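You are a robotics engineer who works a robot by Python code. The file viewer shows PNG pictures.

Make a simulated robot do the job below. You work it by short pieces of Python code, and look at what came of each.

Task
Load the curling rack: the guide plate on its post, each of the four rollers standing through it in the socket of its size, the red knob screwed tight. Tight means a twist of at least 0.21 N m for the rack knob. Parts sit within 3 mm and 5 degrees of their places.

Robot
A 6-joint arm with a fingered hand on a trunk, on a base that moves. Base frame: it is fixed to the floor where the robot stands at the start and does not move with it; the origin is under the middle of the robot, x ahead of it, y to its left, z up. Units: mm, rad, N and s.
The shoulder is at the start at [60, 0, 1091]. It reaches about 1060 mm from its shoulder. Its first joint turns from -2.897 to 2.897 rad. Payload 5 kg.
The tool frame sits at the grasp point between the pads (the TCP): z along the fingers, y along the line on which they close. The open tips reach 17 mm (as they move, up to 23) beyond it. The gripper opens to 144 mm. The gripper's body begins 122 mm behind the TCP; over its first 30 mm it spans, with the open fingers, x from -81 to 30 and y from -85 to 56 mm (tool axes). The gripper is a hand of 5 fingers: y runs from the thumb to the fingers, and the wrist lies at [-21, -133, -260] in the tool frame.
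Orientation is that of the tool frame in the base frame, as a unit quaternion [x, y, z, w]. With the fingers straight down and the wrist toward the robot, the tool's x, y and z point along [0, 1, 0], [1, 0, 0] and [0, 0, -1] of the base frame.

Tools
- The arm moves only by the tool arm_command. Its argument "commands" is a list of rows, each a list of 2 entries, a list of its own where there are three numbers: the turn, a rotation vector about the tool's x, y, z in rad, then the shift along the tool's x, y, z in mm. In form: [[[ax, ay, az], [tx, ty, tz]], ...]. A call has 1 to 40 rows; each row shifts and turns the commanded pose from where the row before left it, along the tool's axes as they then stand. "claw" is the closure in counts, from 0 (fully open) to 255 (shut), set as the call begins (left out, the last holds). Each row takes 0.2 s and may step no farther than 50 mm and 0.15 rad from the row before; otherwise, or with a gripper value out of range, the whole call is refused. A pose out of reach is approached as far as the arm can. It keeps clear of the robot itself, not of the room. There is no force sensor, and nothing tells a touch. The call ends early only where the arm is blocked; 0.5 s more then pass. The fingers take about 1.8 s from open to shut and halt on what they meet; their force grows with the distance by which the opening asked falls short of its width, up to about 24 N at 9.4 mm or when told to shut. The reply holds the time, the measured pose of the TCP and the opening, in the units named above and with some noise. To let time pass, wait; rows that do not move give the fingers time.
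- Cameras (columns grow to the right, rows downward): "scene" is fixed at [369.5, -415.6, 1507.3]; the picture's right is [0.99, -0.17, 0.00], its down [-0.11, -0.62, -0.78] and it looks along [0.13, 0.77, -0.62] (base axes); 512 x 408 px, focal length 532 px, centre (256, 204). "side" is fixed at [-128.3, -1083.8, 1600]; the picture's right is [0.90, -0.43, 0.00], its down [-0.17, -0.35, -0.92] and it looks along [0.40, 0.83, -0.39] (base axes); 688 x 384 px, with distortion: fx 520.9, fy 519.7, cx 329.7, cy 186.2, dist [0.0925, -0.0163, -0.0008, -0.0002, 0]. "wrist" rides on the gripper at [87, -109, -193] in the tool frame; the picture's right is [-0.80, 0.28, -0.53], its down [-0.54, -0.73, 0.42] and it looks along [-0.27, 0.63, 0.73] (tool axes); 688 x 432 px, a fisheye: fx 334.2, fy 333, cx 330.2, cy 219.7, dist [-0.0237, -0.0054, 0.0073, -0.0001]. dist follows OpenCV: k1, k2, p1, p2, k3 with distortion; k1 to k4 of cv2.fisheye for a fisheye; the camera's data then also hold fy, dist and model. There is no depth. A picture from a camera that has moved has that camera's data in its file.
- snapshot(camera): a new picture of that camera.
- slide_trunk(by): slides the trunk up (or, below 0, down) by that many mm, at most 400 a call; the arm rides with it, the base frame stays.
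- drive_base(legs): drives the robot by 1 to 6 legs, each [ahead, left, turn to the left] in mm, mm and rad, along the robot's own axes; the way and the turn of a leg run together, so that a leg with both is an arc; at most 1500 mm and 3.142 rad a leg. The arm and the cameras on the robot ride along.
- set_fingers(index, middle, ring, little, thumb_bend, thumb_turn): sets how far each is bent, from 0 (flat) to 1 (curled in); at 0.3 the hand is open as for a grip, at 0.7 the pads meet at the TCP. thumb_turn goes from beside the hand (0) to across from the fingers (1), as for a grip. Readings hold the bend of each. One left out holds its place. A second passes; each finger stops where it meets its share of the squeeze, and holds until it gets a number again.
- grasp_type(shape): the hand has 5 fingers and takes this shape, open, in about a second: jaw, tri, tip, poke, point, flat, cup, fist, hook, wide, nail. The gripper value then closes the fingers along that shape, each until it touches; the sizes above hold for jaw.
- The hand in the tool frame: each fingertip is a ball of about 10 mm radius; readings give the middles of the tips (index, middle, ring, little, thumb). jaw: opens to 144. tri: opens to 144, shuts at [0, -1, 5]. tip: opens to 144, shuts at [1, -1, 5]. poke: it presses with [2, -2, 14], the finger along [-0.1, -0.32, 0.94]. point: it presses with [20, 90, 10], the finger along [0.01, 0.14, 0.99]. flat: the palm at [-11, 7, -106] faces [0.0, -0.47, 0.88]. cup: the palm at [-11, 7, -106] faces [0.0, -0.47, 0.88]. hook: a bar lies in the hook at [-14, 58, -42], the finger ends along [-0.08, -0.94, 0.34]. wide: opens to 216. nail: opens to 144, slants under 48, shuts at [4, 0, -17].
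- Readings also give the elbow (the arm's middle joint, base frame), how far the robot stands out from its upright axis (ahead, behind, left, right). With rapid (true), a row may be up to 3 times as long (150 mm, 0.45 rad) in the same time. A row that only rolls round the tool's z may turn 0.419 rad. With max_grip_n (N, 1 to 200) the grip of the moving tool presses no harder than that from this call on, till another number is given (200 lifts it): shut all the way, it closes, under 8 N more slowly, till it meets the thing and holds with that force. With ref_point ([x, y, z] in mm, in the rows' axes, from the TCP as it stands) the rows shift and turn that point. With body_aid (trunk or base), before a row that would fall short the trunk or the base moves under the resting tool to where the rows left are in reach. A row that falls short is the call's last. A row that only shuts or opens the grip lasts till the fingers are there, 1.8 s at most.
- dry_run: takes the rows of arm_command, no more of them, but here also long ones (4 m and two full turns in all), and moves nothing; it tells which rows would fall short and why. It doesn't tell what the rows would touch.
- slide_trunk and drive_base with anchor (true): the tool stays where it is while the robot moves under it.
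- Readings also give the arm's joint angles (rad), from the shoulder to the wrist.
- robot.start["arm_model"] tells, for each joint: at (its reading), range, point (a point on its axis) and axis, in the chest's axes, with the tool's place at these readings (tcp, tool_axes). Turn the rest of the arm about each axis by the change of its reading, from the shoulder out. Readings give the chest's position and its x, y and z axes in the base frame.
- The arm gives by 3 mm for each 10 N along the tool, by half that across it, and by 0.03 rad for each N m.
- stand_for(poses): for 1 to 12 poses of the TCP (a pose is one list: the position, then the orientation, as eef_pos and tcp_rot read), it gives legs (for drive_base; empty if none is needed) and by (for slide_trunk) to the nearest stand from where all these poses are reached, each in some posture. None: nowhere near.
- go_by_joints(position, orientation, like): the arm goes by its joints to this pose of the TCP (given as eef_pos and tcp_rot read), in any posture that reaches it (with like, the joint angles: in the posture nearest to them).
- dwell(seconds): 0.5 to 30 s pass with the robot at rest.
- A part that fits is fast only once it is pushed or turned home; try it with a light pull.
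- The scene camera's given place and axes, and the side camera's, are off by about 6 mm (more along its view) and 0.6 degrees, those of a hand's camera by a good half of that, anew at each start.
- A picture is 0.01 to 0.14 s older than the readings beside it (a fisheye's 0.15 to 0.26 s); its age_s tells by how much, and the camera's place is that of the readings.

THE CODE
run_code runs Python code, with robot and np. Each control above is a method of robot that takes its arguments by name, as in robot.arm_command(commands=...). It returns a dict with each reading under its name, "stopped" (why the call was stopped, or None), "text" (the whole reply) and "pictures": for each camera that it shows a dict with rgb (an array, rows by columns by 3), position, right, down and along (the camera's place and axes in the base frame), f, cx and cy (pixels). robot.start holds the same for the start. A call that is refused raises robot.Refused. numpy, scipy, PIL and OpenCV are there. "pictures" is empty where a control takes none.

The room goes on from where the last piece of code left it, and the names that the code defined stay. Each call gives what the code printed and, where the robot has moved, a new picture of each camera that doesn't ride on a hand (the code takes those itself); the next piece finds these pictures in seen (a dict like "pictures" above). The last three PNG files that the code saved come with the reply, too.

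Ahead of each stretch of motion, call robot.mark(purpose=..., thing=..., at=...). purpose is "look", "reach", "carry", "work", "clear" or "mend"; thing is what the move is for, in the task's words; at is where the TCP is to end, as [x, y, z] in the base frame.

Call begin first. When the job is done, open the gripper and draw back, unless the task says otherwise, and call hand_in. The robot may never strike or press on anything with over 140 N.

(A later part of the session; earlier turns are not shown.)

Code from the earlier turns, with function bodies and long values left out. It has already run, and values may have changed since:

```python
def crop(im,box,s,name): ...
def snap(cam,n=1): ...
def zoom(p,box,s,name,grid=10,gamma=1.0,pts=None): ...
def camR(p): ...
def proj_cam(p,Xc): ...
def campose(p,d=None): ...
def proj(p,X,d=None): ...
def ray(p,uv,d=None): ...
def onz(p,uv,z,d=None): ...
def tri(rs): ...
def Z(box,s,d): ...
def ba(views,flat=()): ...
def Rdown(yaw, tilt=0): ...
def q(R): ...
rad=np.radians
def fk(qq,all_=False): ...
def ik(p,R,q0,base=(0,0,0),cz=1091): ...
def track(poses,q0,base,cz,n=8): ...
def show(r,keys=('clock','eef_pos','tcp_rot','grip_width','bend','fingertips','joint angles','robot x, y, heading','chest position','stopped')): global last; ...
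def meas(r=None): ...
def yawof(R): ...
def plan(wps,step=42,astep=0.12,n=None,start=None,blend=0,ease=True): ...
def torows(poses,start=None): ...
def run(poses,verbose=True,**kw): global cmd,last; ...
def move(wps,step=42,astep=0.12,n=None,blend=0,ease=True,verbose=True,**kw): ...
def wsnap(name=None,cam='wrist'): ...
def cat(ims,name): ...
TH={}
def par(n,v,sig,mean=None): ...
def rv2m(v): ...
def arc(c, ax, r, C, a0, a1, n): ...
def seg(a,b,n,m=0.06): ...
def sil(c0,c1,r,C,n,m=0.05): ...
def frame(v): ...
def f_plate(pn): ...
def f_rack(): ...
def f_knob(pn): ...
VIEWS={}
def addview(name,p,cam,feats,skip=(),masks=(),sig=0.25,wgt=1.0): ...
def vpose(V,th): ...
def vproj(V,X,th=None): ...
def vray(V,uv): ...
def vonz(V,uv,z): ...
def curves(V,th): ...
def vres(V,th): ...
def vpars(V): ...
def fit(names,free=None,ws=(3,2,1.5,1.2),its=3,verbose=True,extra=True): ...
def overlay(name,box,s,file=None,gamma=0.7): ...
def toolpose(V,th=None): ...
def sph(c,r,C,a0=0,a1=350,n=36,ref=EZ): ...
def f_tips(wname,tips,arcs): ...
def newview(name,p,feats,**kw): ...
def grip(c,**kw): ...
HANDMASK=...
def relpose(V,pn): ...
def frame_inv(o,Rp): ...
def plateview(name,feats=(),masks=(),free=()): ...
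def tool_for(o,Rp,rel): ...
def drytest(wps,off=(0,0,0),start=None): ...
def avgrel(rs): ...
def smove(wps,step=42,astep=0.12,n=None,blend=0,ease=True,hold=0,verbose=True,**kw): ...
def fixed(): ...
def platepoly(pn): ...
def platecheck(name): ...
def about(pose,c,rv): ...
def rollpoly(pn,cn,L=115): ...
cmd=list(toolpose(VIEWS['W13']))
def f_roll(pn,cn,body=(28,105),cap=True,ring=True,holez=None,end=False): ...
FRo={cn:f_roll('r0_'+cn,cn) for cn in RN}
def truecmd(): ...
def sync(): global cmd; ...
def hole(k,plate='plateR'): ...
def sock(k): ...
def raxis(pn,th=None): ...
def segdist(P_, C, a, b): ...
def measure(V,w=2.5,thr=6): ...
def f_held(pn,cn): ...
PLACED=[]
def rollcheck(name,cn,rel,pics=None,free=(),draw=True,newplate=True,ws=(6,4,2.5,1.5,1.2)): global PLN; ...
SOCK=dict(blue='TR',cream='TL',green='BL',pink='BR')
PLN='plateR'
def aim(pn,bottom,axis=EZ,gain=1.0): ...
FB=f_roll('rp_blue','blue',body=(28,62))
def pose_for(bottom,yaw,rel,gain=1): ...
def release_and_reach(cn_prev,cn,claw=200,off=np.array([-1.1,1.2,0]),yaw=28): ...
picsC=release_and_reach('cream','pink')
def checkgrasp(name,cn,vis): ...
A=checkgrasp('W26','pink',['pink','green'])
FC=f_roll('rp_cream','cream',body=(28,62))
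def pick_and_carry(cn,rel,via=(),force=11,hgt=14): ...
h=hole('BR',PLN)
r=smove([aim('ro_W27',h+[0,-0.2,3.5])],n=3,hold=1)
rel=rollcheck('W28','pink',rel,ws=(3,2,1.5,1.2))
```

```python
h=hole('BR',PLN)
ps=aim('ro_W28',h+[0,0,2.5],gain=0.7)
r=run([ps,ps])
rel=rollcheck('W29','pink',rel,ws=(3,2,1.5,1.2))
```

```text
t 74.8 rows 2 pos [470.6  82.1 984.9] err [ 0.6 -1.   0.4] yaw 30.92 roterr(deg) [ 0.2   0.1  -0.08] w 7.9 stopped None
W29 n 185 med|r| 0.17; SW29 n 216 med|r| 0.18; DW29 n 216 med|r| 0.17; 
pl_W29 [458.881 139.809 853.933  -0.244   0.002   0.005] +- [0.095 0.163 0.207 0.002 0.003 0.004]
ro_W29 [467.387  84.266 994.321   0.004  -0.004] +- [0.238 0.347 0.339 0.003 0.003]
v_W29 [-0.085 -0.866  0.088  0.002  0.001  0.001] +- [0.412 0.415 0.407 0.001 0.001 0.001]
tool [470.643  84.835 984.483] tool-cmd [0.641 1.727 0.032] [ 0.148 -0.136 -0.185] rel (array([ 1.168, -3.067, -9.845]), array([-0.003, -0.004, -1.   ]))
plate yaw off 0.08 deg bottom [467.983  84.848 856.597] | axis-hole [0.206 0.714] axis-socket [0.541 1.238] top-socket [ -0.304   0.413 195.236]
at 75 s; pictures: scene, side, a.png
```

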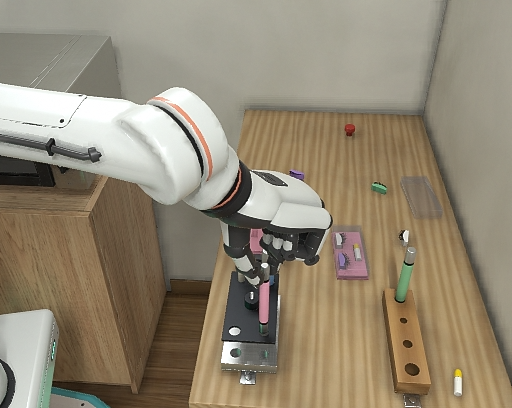

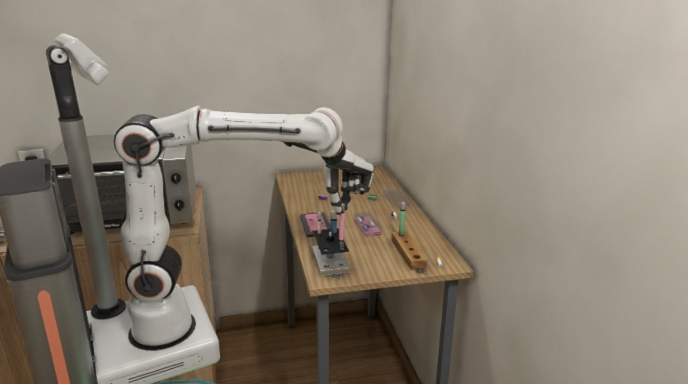

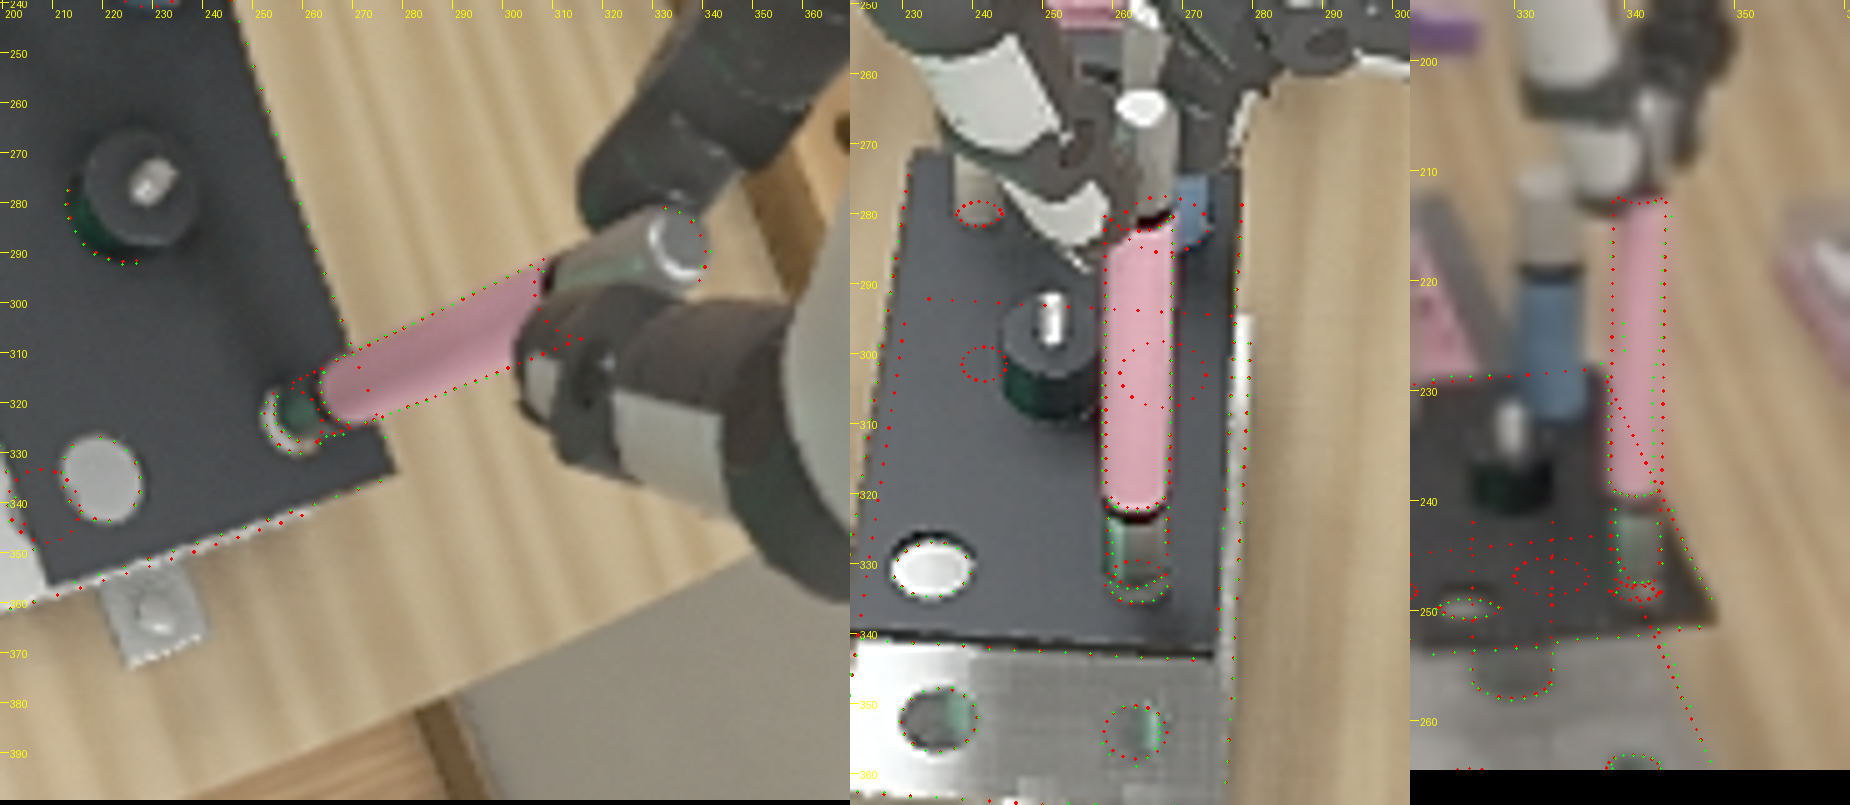

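```python
p0=cmd[0]+[-0.1,-0.3,0];R0=cmd[1]
r=run([(p0+[0,0,-d],R0) for d in(2,6,13,24,36,47,53,53)])
rel2=rollcheck('W30','pink',rel,ws=(2.5,2,1.5,1.2))
```

```text
t 76.7 rows 8 pos [468.8  82.5 931.1] err [-1.1 -0.3 -0.4] yaw 30.92 roterr(deg) [ 0.2   0.1  -0.08] w 7.9 stopped None
W30 n 158 med|r| 0.14; SW30 n 156 med|r| 0.14; DW30 n 191 med|r| 0.14; 
pl_W30 [458.854 139.815 854.073  -0.252   0.003   0.004] +- [0.112 0.125 0.2   0.002 0.003 0.003]
ro_W30 [466.102  82.689 939.946   0.008  -0.004] +- [0.265 0.285 0.334 0.004 0.003]
v_W30 [-0.408 -0.464  0.091  0.001 -0.001  0.   ] +- [0.376 0.39  0.346 0.001 0.001 0.001]
tool [467.847  83.761 931.214] tool-cmd [-2.054  0.952 -0.238] [ 0.141  0.124 -0.097] rel (array([-0.013, -2.064, -8.728]), array([-0.004, -0.009, -1.   ]))
plate yaw off -0.37 deg bottom [466.662  83.781 802.225] | axis-hole [-0.873 -0.714] axis-socket [-1.016 -0.048] top-socket [ -1.589  -1.164 140.861]
at 77 s; pictures: scene, side, a.png
```

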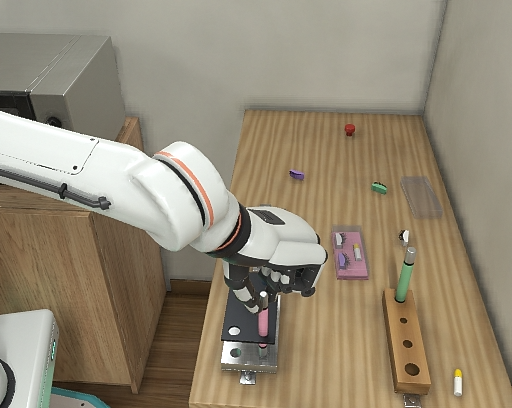

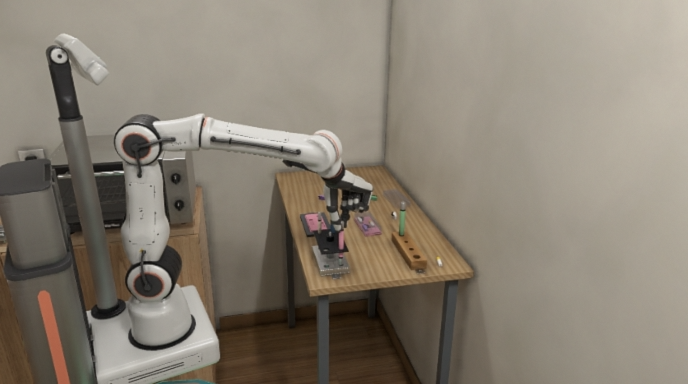

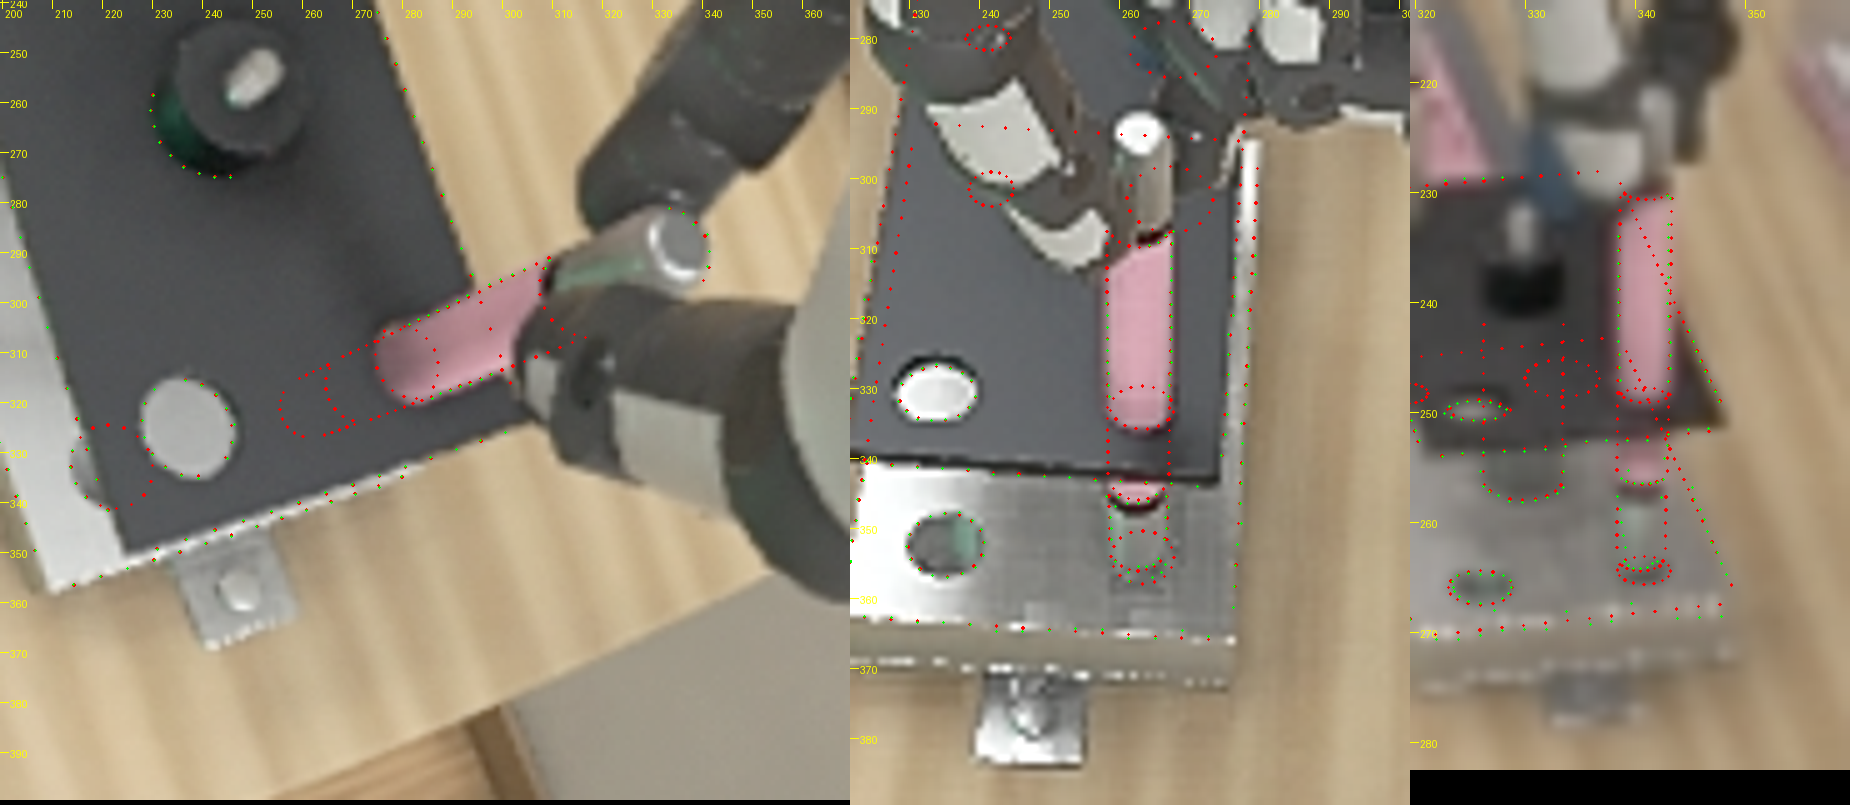

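```python
p0=cmd[0]+[1.2,0.5,0]
r=run([(p0+[0,0,-d],cmd[1]) for d in(0.5,3,7,13,17.5,17.5)])
Wa=wsnap();Sa,Da=fixed()
cat([zoom(VIEWS['W30']['p'],(240,260,370,350),5,None,gamma=0.7),zoom(Wa,(240,260,370,350),5,None,gamma=0.7),zoom(Sa,(220,285,290,375),7,None,gamma=0.7)],'a.png')
```

```text
t 78.0 rows 6 pos [471.1  82.7 912.4] err [-0.  -0.6 -1.6] yaw 30.92 roterr(deg) [ 0.2   0.1  -0.08] w 7.9 stopped None
at 78 s; pictures: scene, side, a.png
```

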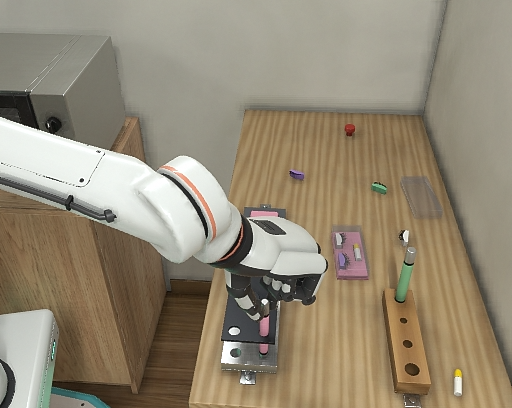

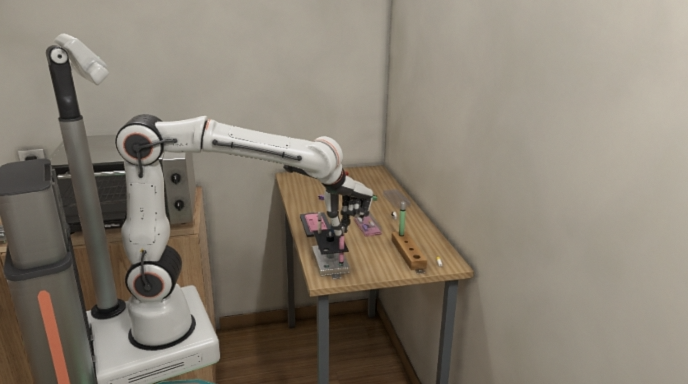

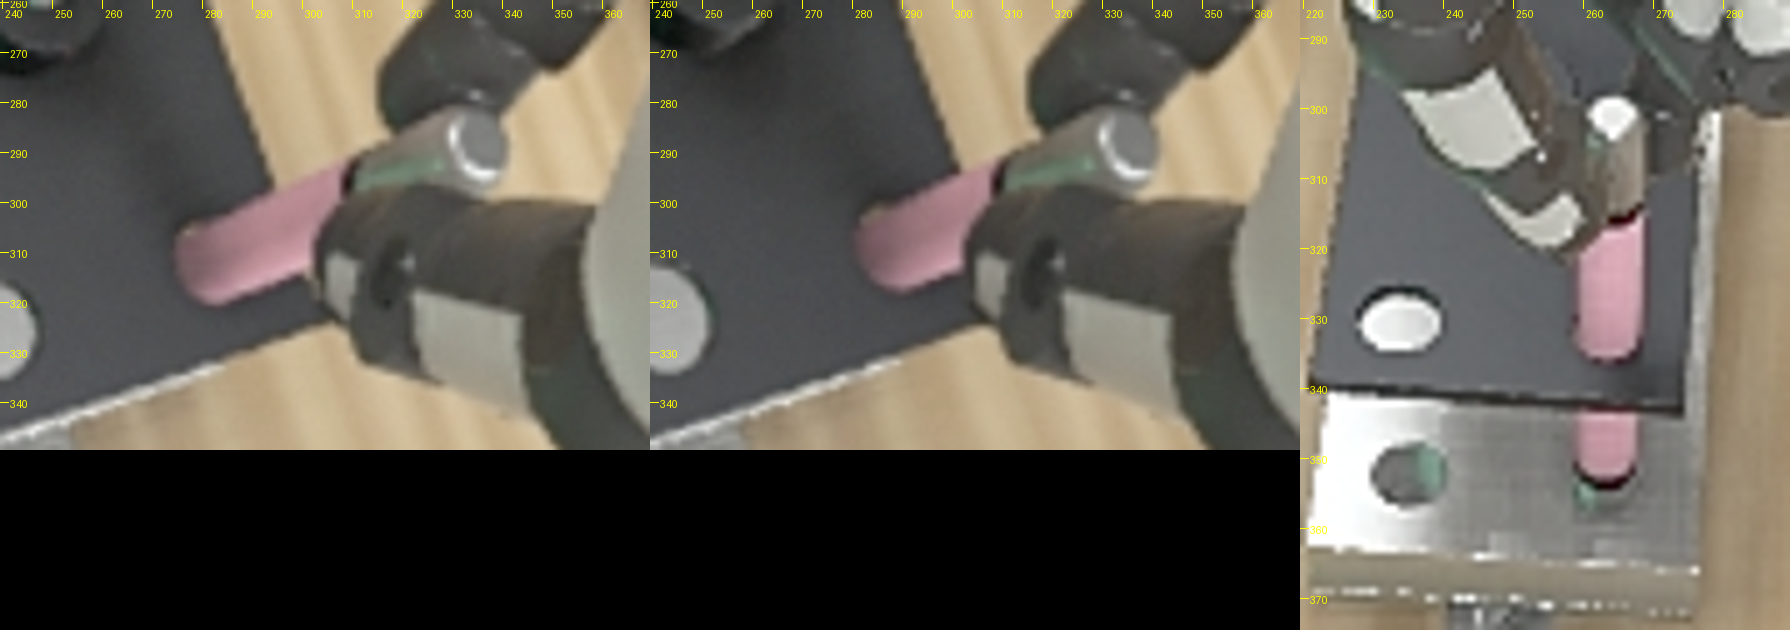

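```python
sync()
print(drytest([([714,147,960],Rdown(rad(22))),([714,147,914],Rdown(rad(22))),([714,147,975],Rdown(rad(22))),([680,140,1000],Rdown(rad(22)))]))
picsP=release_and_reach('pink','green',claw=197,off=np.array([-1.2,0.8,0.8]),yaw=22)
A=checkgrasp('W31','green',['green'])
par('rp_pink',np.r_[sock('BR')[:2],922,0,0],[1,1,6,.005,.005]);FPk=f_roll('rp_pink','pink',body=(28,62))
addview('S10',picsP[1][0],'scene',[FPk]);addview('D10',picsP[1][1],'side',[FPk],sig=.4)
fit(['S10','D10'],free=['rp_pink'],ws=(3,2,1.5,1.2),extra=False)
cat([A,overlay('S10',(215,245,295,375),7)],'a.png')
```

```text
every row is in reach
t 80.5 rows 5 pos [471.4  83.5 956.1] err [0.6 0.3 2.1] yaw 30.92 roterr(deg) [ 0.16  0.01 -0.08] w 32.3 stopped None
t 83.2 rows 11 pos [715.8 145.9 913.3] err [ 0.3 -0.1  0.1] yaw 21.92 roterr(deg) [-0.03  0.16 -0.08] w 32.3 stopped None
W31 n 45 med|r| 0.14; 
[714.149 147.04  914.053] [-1.313  1.074  0.853] roller top in tool [ 0.096 -0.502 -8.877] [[-0.2, 26.4, 6.0], [-12.0, -5.2, -66.9], [-35.5, -10.7, -78.6], [-51.8, -11.1, -88.0], [0.0, -27.2, 4.3]]
S10 n 64 med|r| 0.04; D10 n 59 med|r| 0.10; 
rp_pink [466.771  83.768 922.269  -0.001  -0.002] +- [0.206 0.638 0.766 0.005 0.004]
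at 83 s; pictures: scene, side, a.png
```

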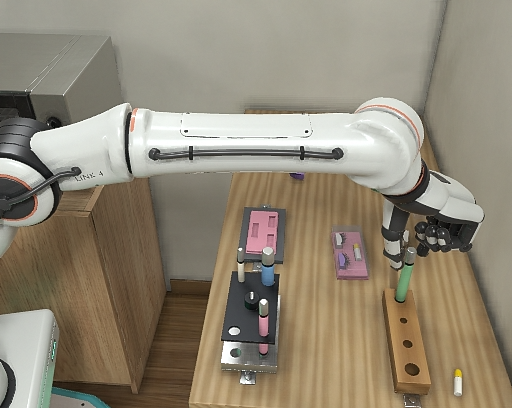

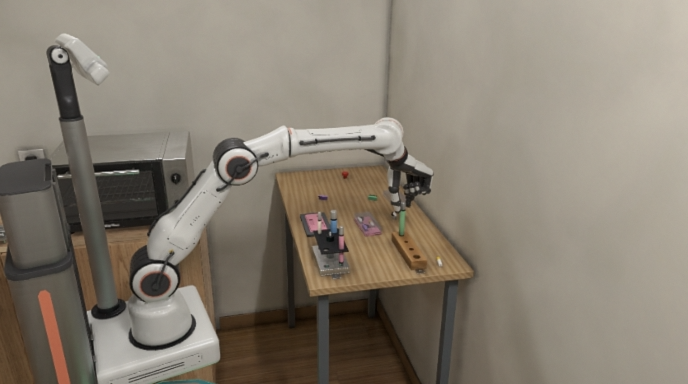

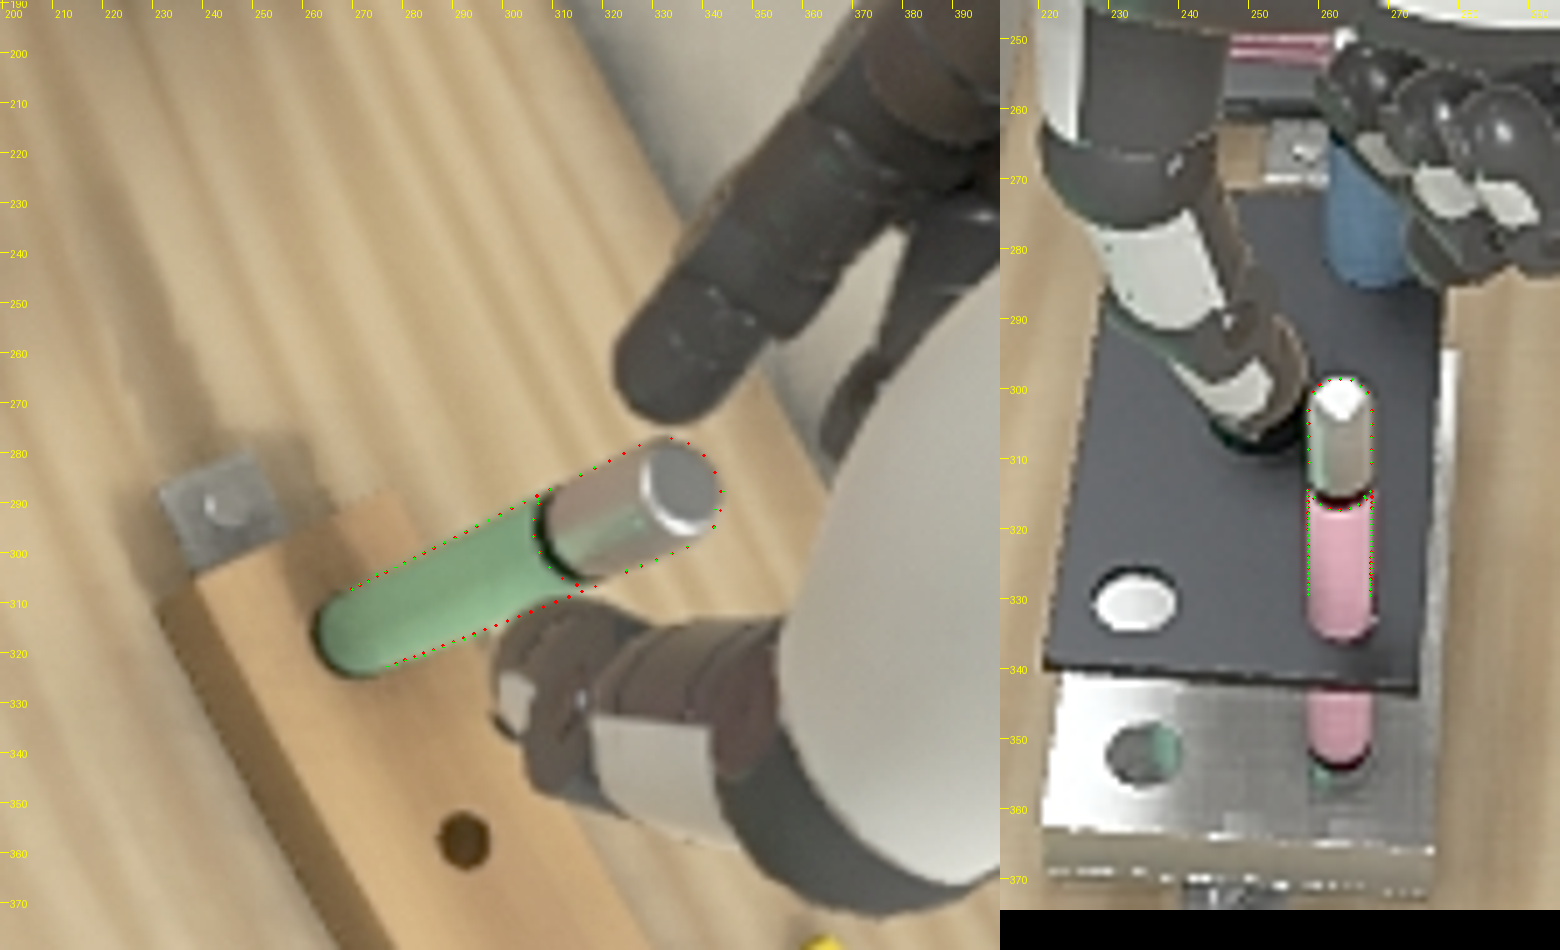

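```python
PLACED.append(('rp_pink','pink'))
rel=(np.array([0.4,-1.8,-9.]),np.array([0.0,0.01,-1.]))
r=pick_and_carry('green',rel,via=[[510,45,1002],[445,38,1002],[425,65,1001]],force=12,hgt=13);print(r['fingertips'])
rel=rollcheck('W32','green',rel)
```

```text
t 85.6 rows 5 pos [715.7 145.8 913.3] err [ 0.2 -0.2  0.1] yaw 21.92 roterr(deg) [-0.03  0.16 -0.08] w 13.2 stopped None
[[0.5, 12.7, 5.0], [-12.4, -2.7, -81.3], [-35.3, -8.1, -92.2], [-52.2, -7.8, -100.4], [-1.5, -19.0, 4.2]]
t 89.2 rows 16 pos [428.   95.6 993.6] err [ 0.9  0.5 -2.2] yaw 30.92 roterr(deg) [-0.02 -0.19 -0.08] w 13.2 stopped None
[[0.5, 12.7, 5.0], [-12.3, -3.2, -82.3], [-34.6, -7.0, -91.9], [-52.2, -7.8, -100.4], [-1.5, -19.0, 4.2]]
W32 n 182 med|r| 0.16; SW32 n 183 med|r| 0.17; DW32 n 205 med|r| 0.13; 
pl_W32 [458.918 139.89  854.023  -0.25    0.003   0.004] +- [0.101 0.137 0.204 0.002 0.003 0.004]
ro_W32 [ 424.907   94.181 1005.362    0.      -0.018] +- [0.28  0.299 0.292 0.003 0.003]
v_W32 [ 0.271  0.429 -0.577 -0.001  0.    -0.   ] +- [0.42  0.418 0.428 0.001 0.001 0.001]
tool [427.856  94.894 993.52 ] tool-cmd [ 0.711 -0.174 -2.308] [-0.097 -0.046 -0.072] rel (array([  0.882,  -2.78 , -11.872]), array([ 0.007, -0.005, -1.   ]))
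plate yaw off -0.30 deg bottom [427.335  94.217 867.658] | axis-hole [ 2.843 -0.854] axis-socket [ 3.628 -0.298] top-socket [ -0.009  -0.352 206.277]
at 89 s; pictures: scene, side, a.png
```

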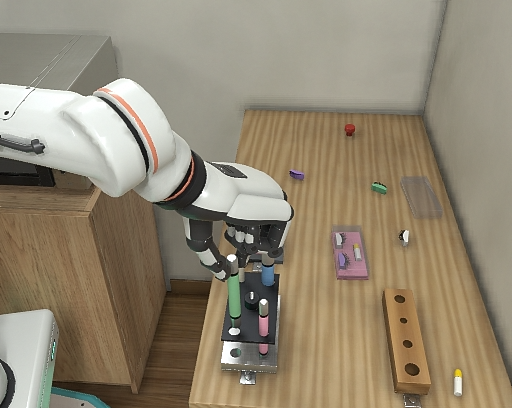

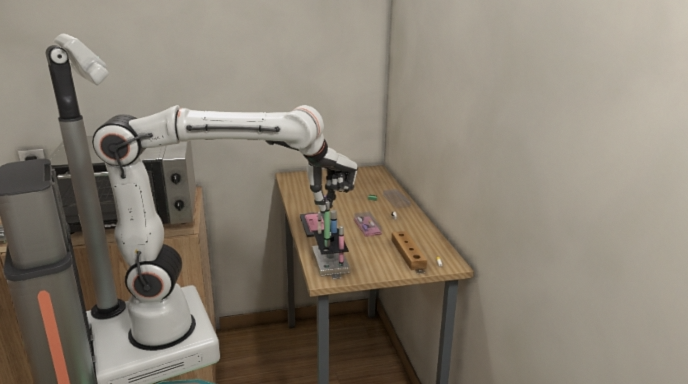

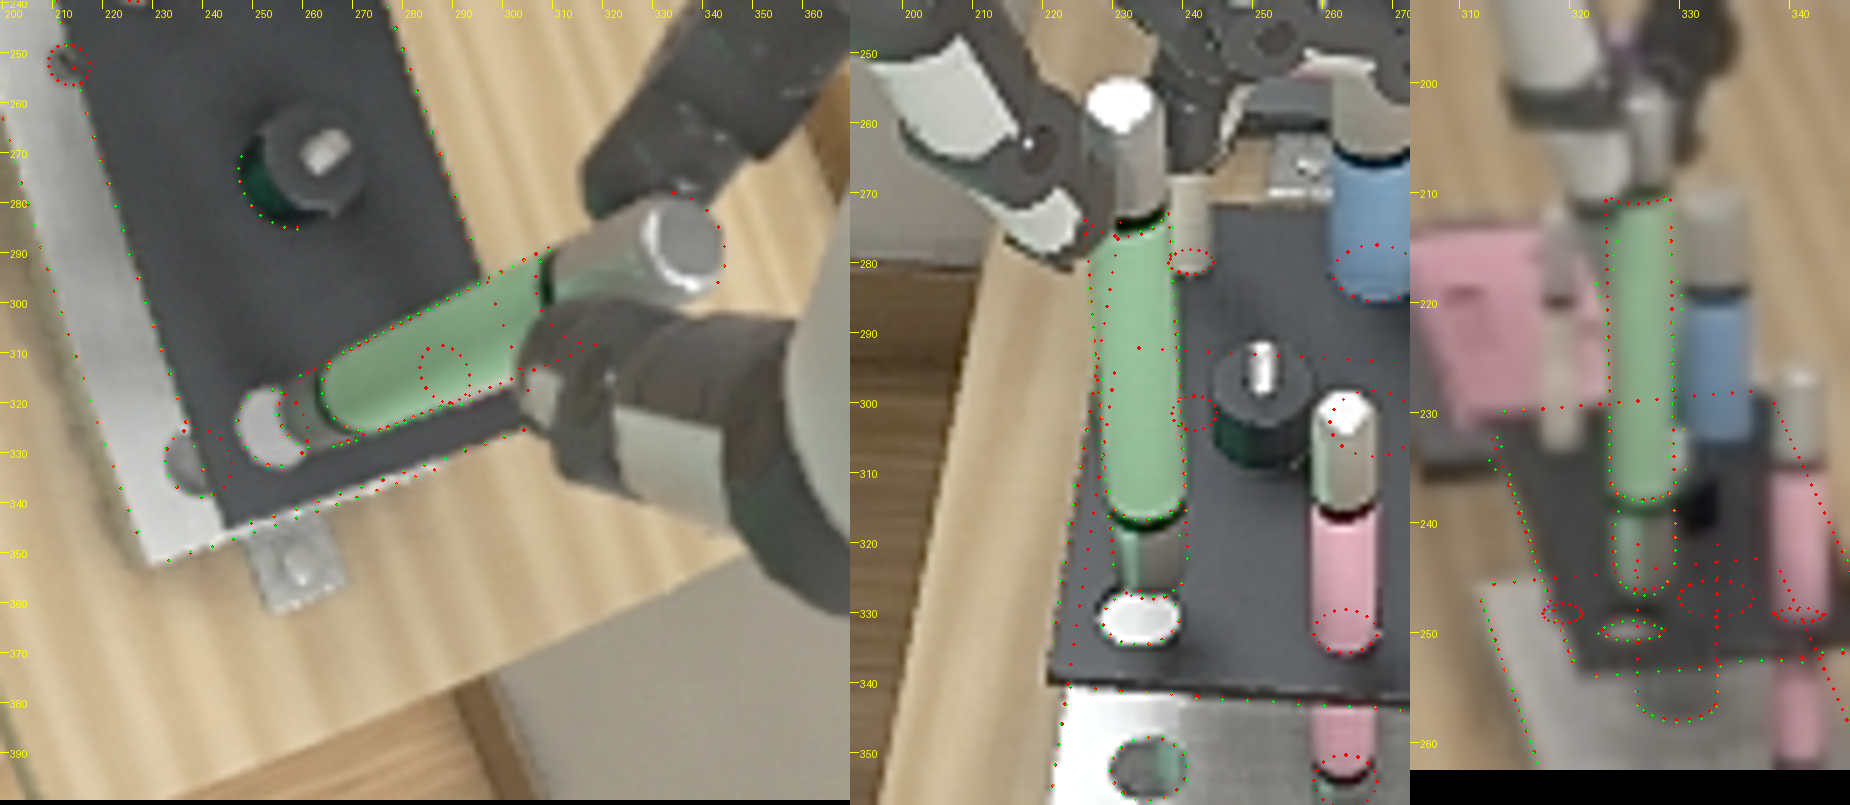

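```python
h=hole('BL',PLN)
r=smove([aim('ro_W32',h+[0.2,-0.1,3.5])],n=3,hold=1)
rel=rollcheck('W33','green',rel,ws=(3,2,1.5,1.2))
```

```text
t 90.1 rows 4 pos [427.3  96.9 985.5] err [ 0.3  1.  -0.2] yaw 30.92 roterr(deg) [-0.01 -0.28 -0.08] w 11.5 stopped None
W33 n 171 med|r| 0.15; SW33 n 177 med|r| 0.18; DW33 n 194 med|r| 0.17; 
pl_W33 [458.955 140.019 853.833  -0.252   0.003   0.004] +- [0.108 0.141 0.21  0.002 0.003 0.004]
ro_W33 [425.087  96.673 996.433  -0.018   0.027] +- [0.302 0.296 0.284 0.003 0.003]
v_W33 [ 0.19   0.096 -0.662  0.    -0.    -0.   ] +- [0.421 0.422 0.424 0.001 0.001 0.001]
tool [426.367  96.439 985.431] tool-cmd [-0.635  0.579 -0.252] [ 0.106 -0.147 -0.201] rel (array([  0.956,  -1.004, -10.991]), array([ 0.011,  0.03 , -0.999]))
plate yaw off -0.41 deg bottom [421.347  94.213 858.779] | axis-hole [-3.476 -1.142] axis-socket [-5.191 -1.387] top-socket [  0.171   2.14  197.348]
at 90 s; pictures: scene, side, a.png
```

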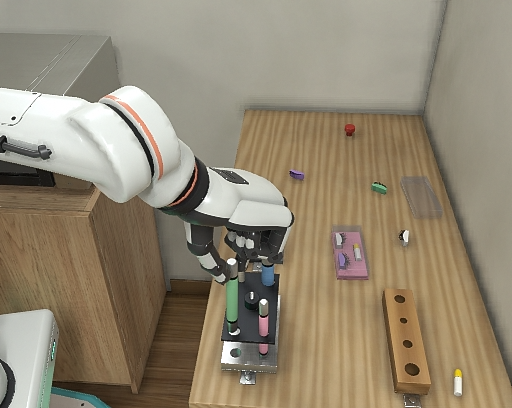

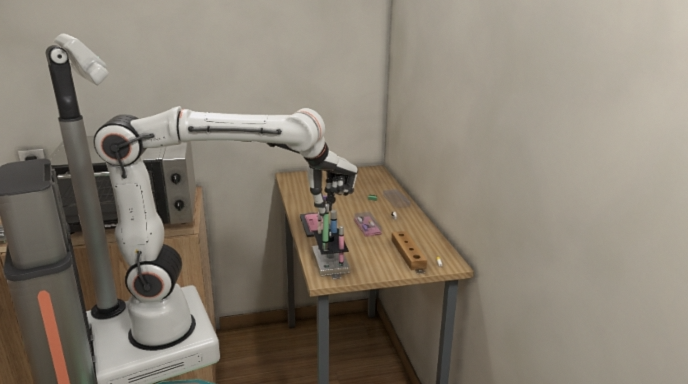

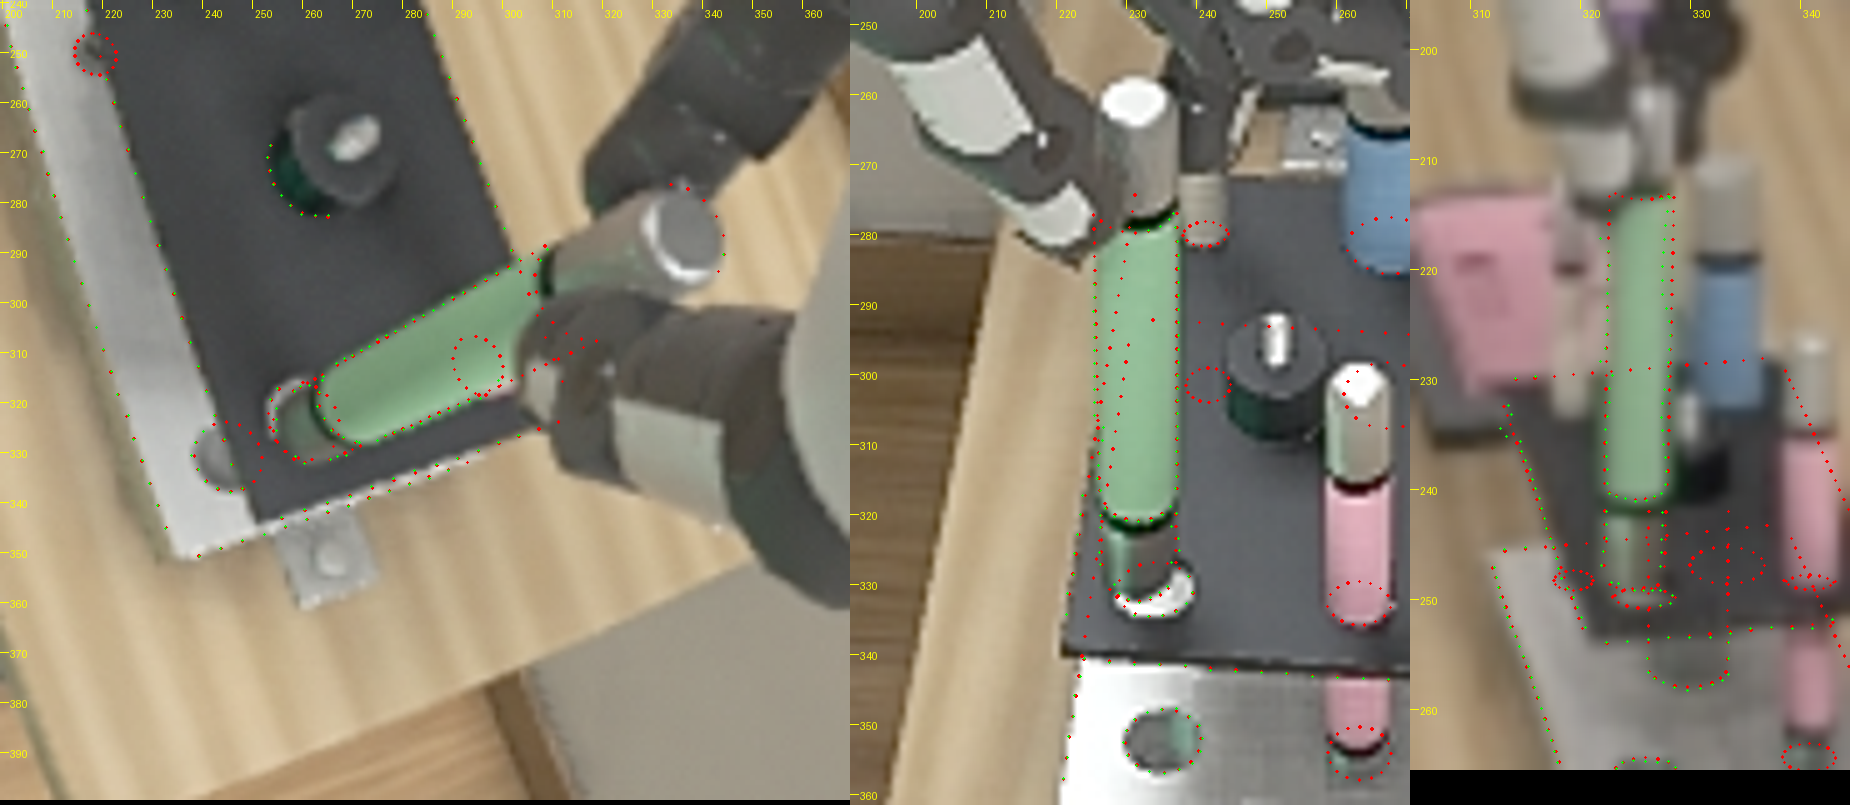

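```python
print(last['fingertips'])
h=hole('BL',PLN)
r=smove([aim('ro_W33',h+[0.1,-0.1,3.0])],n=2,hold=2);print(r['fingertips'])
rel=rollcheck('W34','green',rel,ws=(3,2,1.5,1.2))
```

```text
[[0.9, 13.8, 6.6], [-12.3, -3.2, -82.3], [-35.9, -6.8, -93.5], [-52.2, -7.8, -100.4], [0.5, -18.1, 3.8]]
t 91.0 rows 4 pos [428.5  94.9 984. ] err [1.5 0.4 0.2] yaw 30.76 roterr(deg) [-0.16  0.26 -0.24] w 11.5 stopped None
[[0.9, 13.8, 6.6], [-12.3, -3.2, -82.3], [-35.9, -6.8, -93.5], [-52.2, -7.8, -100.4], [0.5, -18.1, 3.8]]
W34 n 179 med|r| 0.15; SW34 n 180 med|r| 0.18; DW34 n 189 med|r| 0.17; 
pl_W34 [458.929 139.954 853.812  -0.253   0.003   0.003] +- [0.105 0.136 0.207 0.002 0.003 0.004]
ro_W34 [425.173  95.473 994.387  -0.003   0.006] +- [0.292 0.295 0.286 0.003 0.003]
v_W34 [-0.005 -0.004 -0.404  0.001  0.     0.   ] +- [0.419 0.418 0.424 0.001 0.001 0.001]
tool [427.13   95.494 983.057] tool-cmd [ 0.134  0.948 -0.791] [-0.089  0.292 -0.129] rel (array([  1.116,  -1.44 , -11.352]), array([ 0.011,  0.029, -1.   ]))
plate yaw off -0.45 deg bottom [424.32   95.069 856.664] | axis-hole [-0.331 -0.163] axis-socket [-0.952  0.368] top-socket [  0.257   0.94  195.302]
at 91 s; pictures: scene, side, a.png
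```

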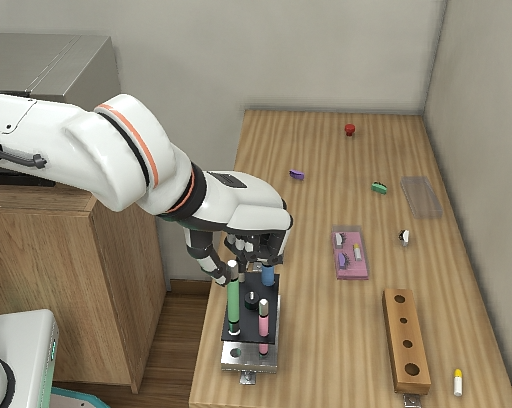

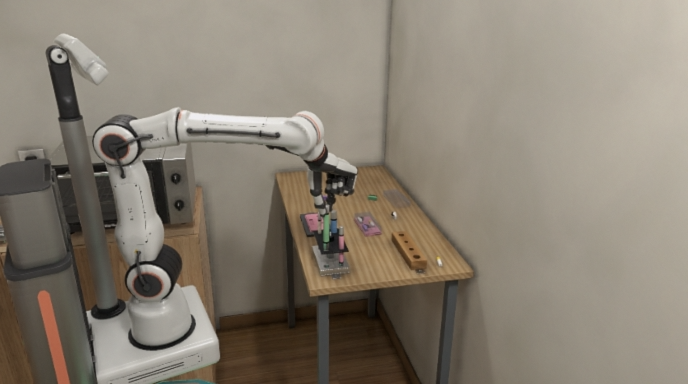

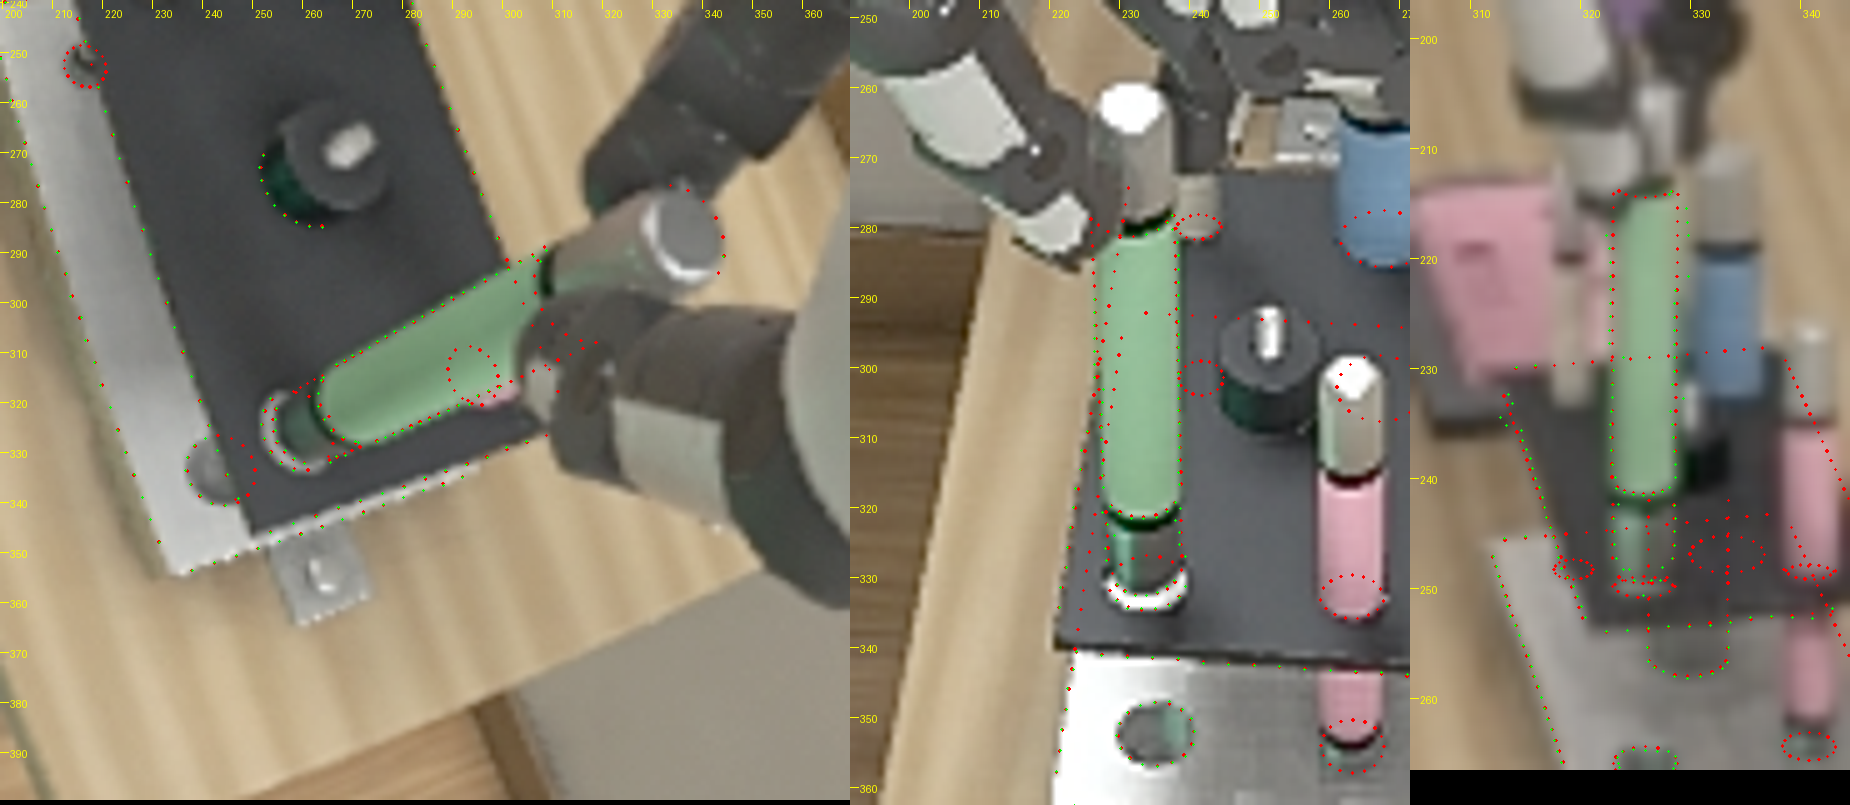

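```python
p0=cmd[0]+[0.4,0,0];R0=cmd[1]
r=run([(p0+[0.3*d/53,-0.4*d/53,-d],R0) for d in(2,6,13,24,36,47,53,53)])
rel2=rollcheck('W35','green',rel,ws=(2.5,2,1.5,1.2))
```

```text
t 92.9 rows 8 pos [427.5  94.5 930.5] err [-0.2  0.4 -0.3] yaw 31.07 roterr(deg) [-0.08 -0.05  0.07] w 11.5 stopped None
W35 n 132 med|r| 0.15; SW35 n 138 med|r| 0.18; DW35 n 158 med|r| 0.17; 
pl_W35 [458.848 139.901 853.845  -0.251   0.002   0.001] +- [0.12  0.142 0.206 0.003 0.003 0.003]
ro_W35 [425.889  95.611 940.854  -0.01    0.01 ] +- [0.297 0.283 0.334 0.004 0.004]
v_W35 [ 0.318  0.167  0.162 -0.     0.    -0.   ] +- [0.398 0.416 0.386 0.001 0.001 0.001]
tool [426.38   95.348 930.082] tool-cmd [-1.316  1.202 -0.766] [-0.22  -0.033 -0.028] rel (array([  0.549,  -0.008, -10.772]), array([ 0.01 ,  0.039, -0.999]))
plate yaw off -0.34 deg bottom [424.524  94.21  803.142] | axis-hole [ 0.39  -0.381] axis-socket [-0.433 -0.364] top-socket [  0.973   1.078 141.769]
at 93 s; pictures: scene, side, a.png
```

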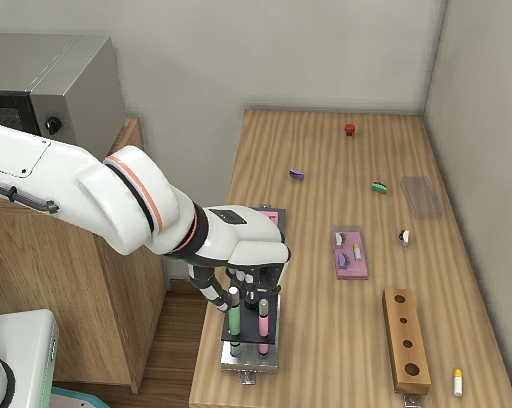

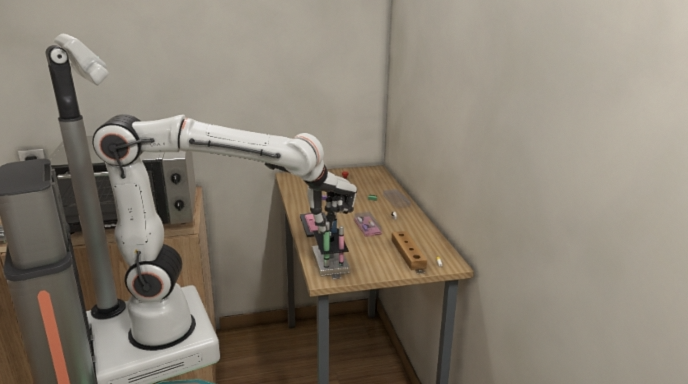

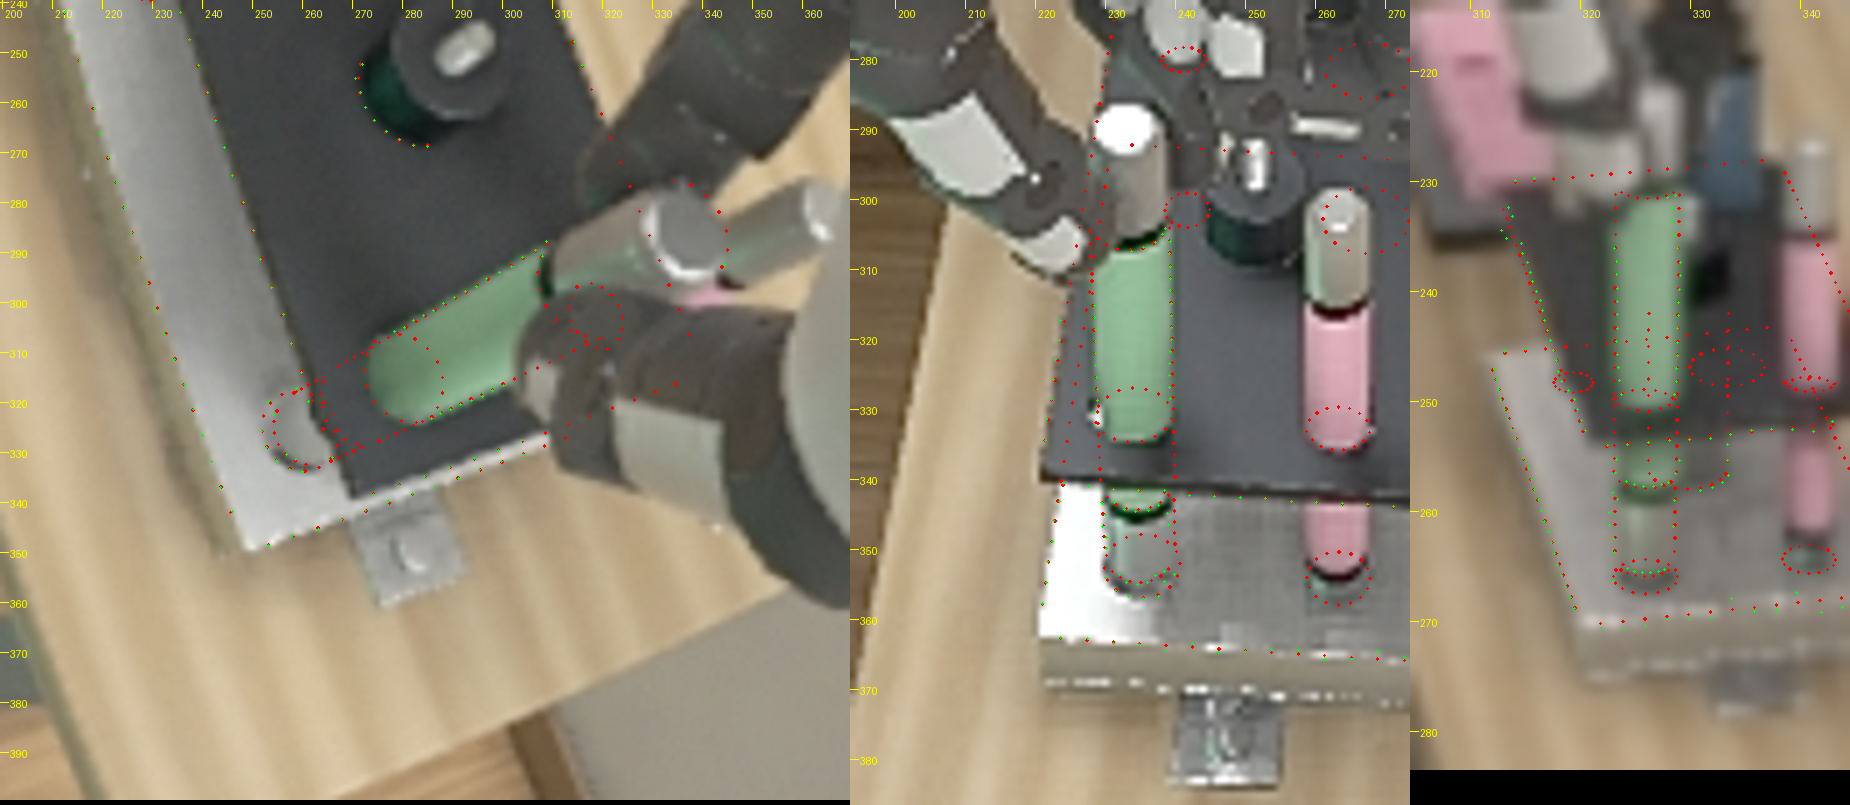

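```python
p0=cmd[0]+[-0.2,-0.2,0]
r=run([(p0+[0,0,-d],cmd[1]) for d in(2,5,9,14,18,18)])
Wa=wsnap();Sa,Da=fixed()
cat([zoom(VIEWS['W35']['p'],(240,260,370,350),5,None,gamma=0.7),zoom(Wa,(240,260,370,350),5,None,gamma=0.7),zoom(Sa,(200,275,290,375),7,None,gamma=0.7)],'a.png')
```

```text
t 94.3 rows 6 pos [428.   94.  913.5] err [0.5 0.1 0.7] yaw 31.07 roterr(deg) [-0.08 -0.05  0.07] w 11.4 stopped None
at 94 s; pictures: scene, side, a.png
```

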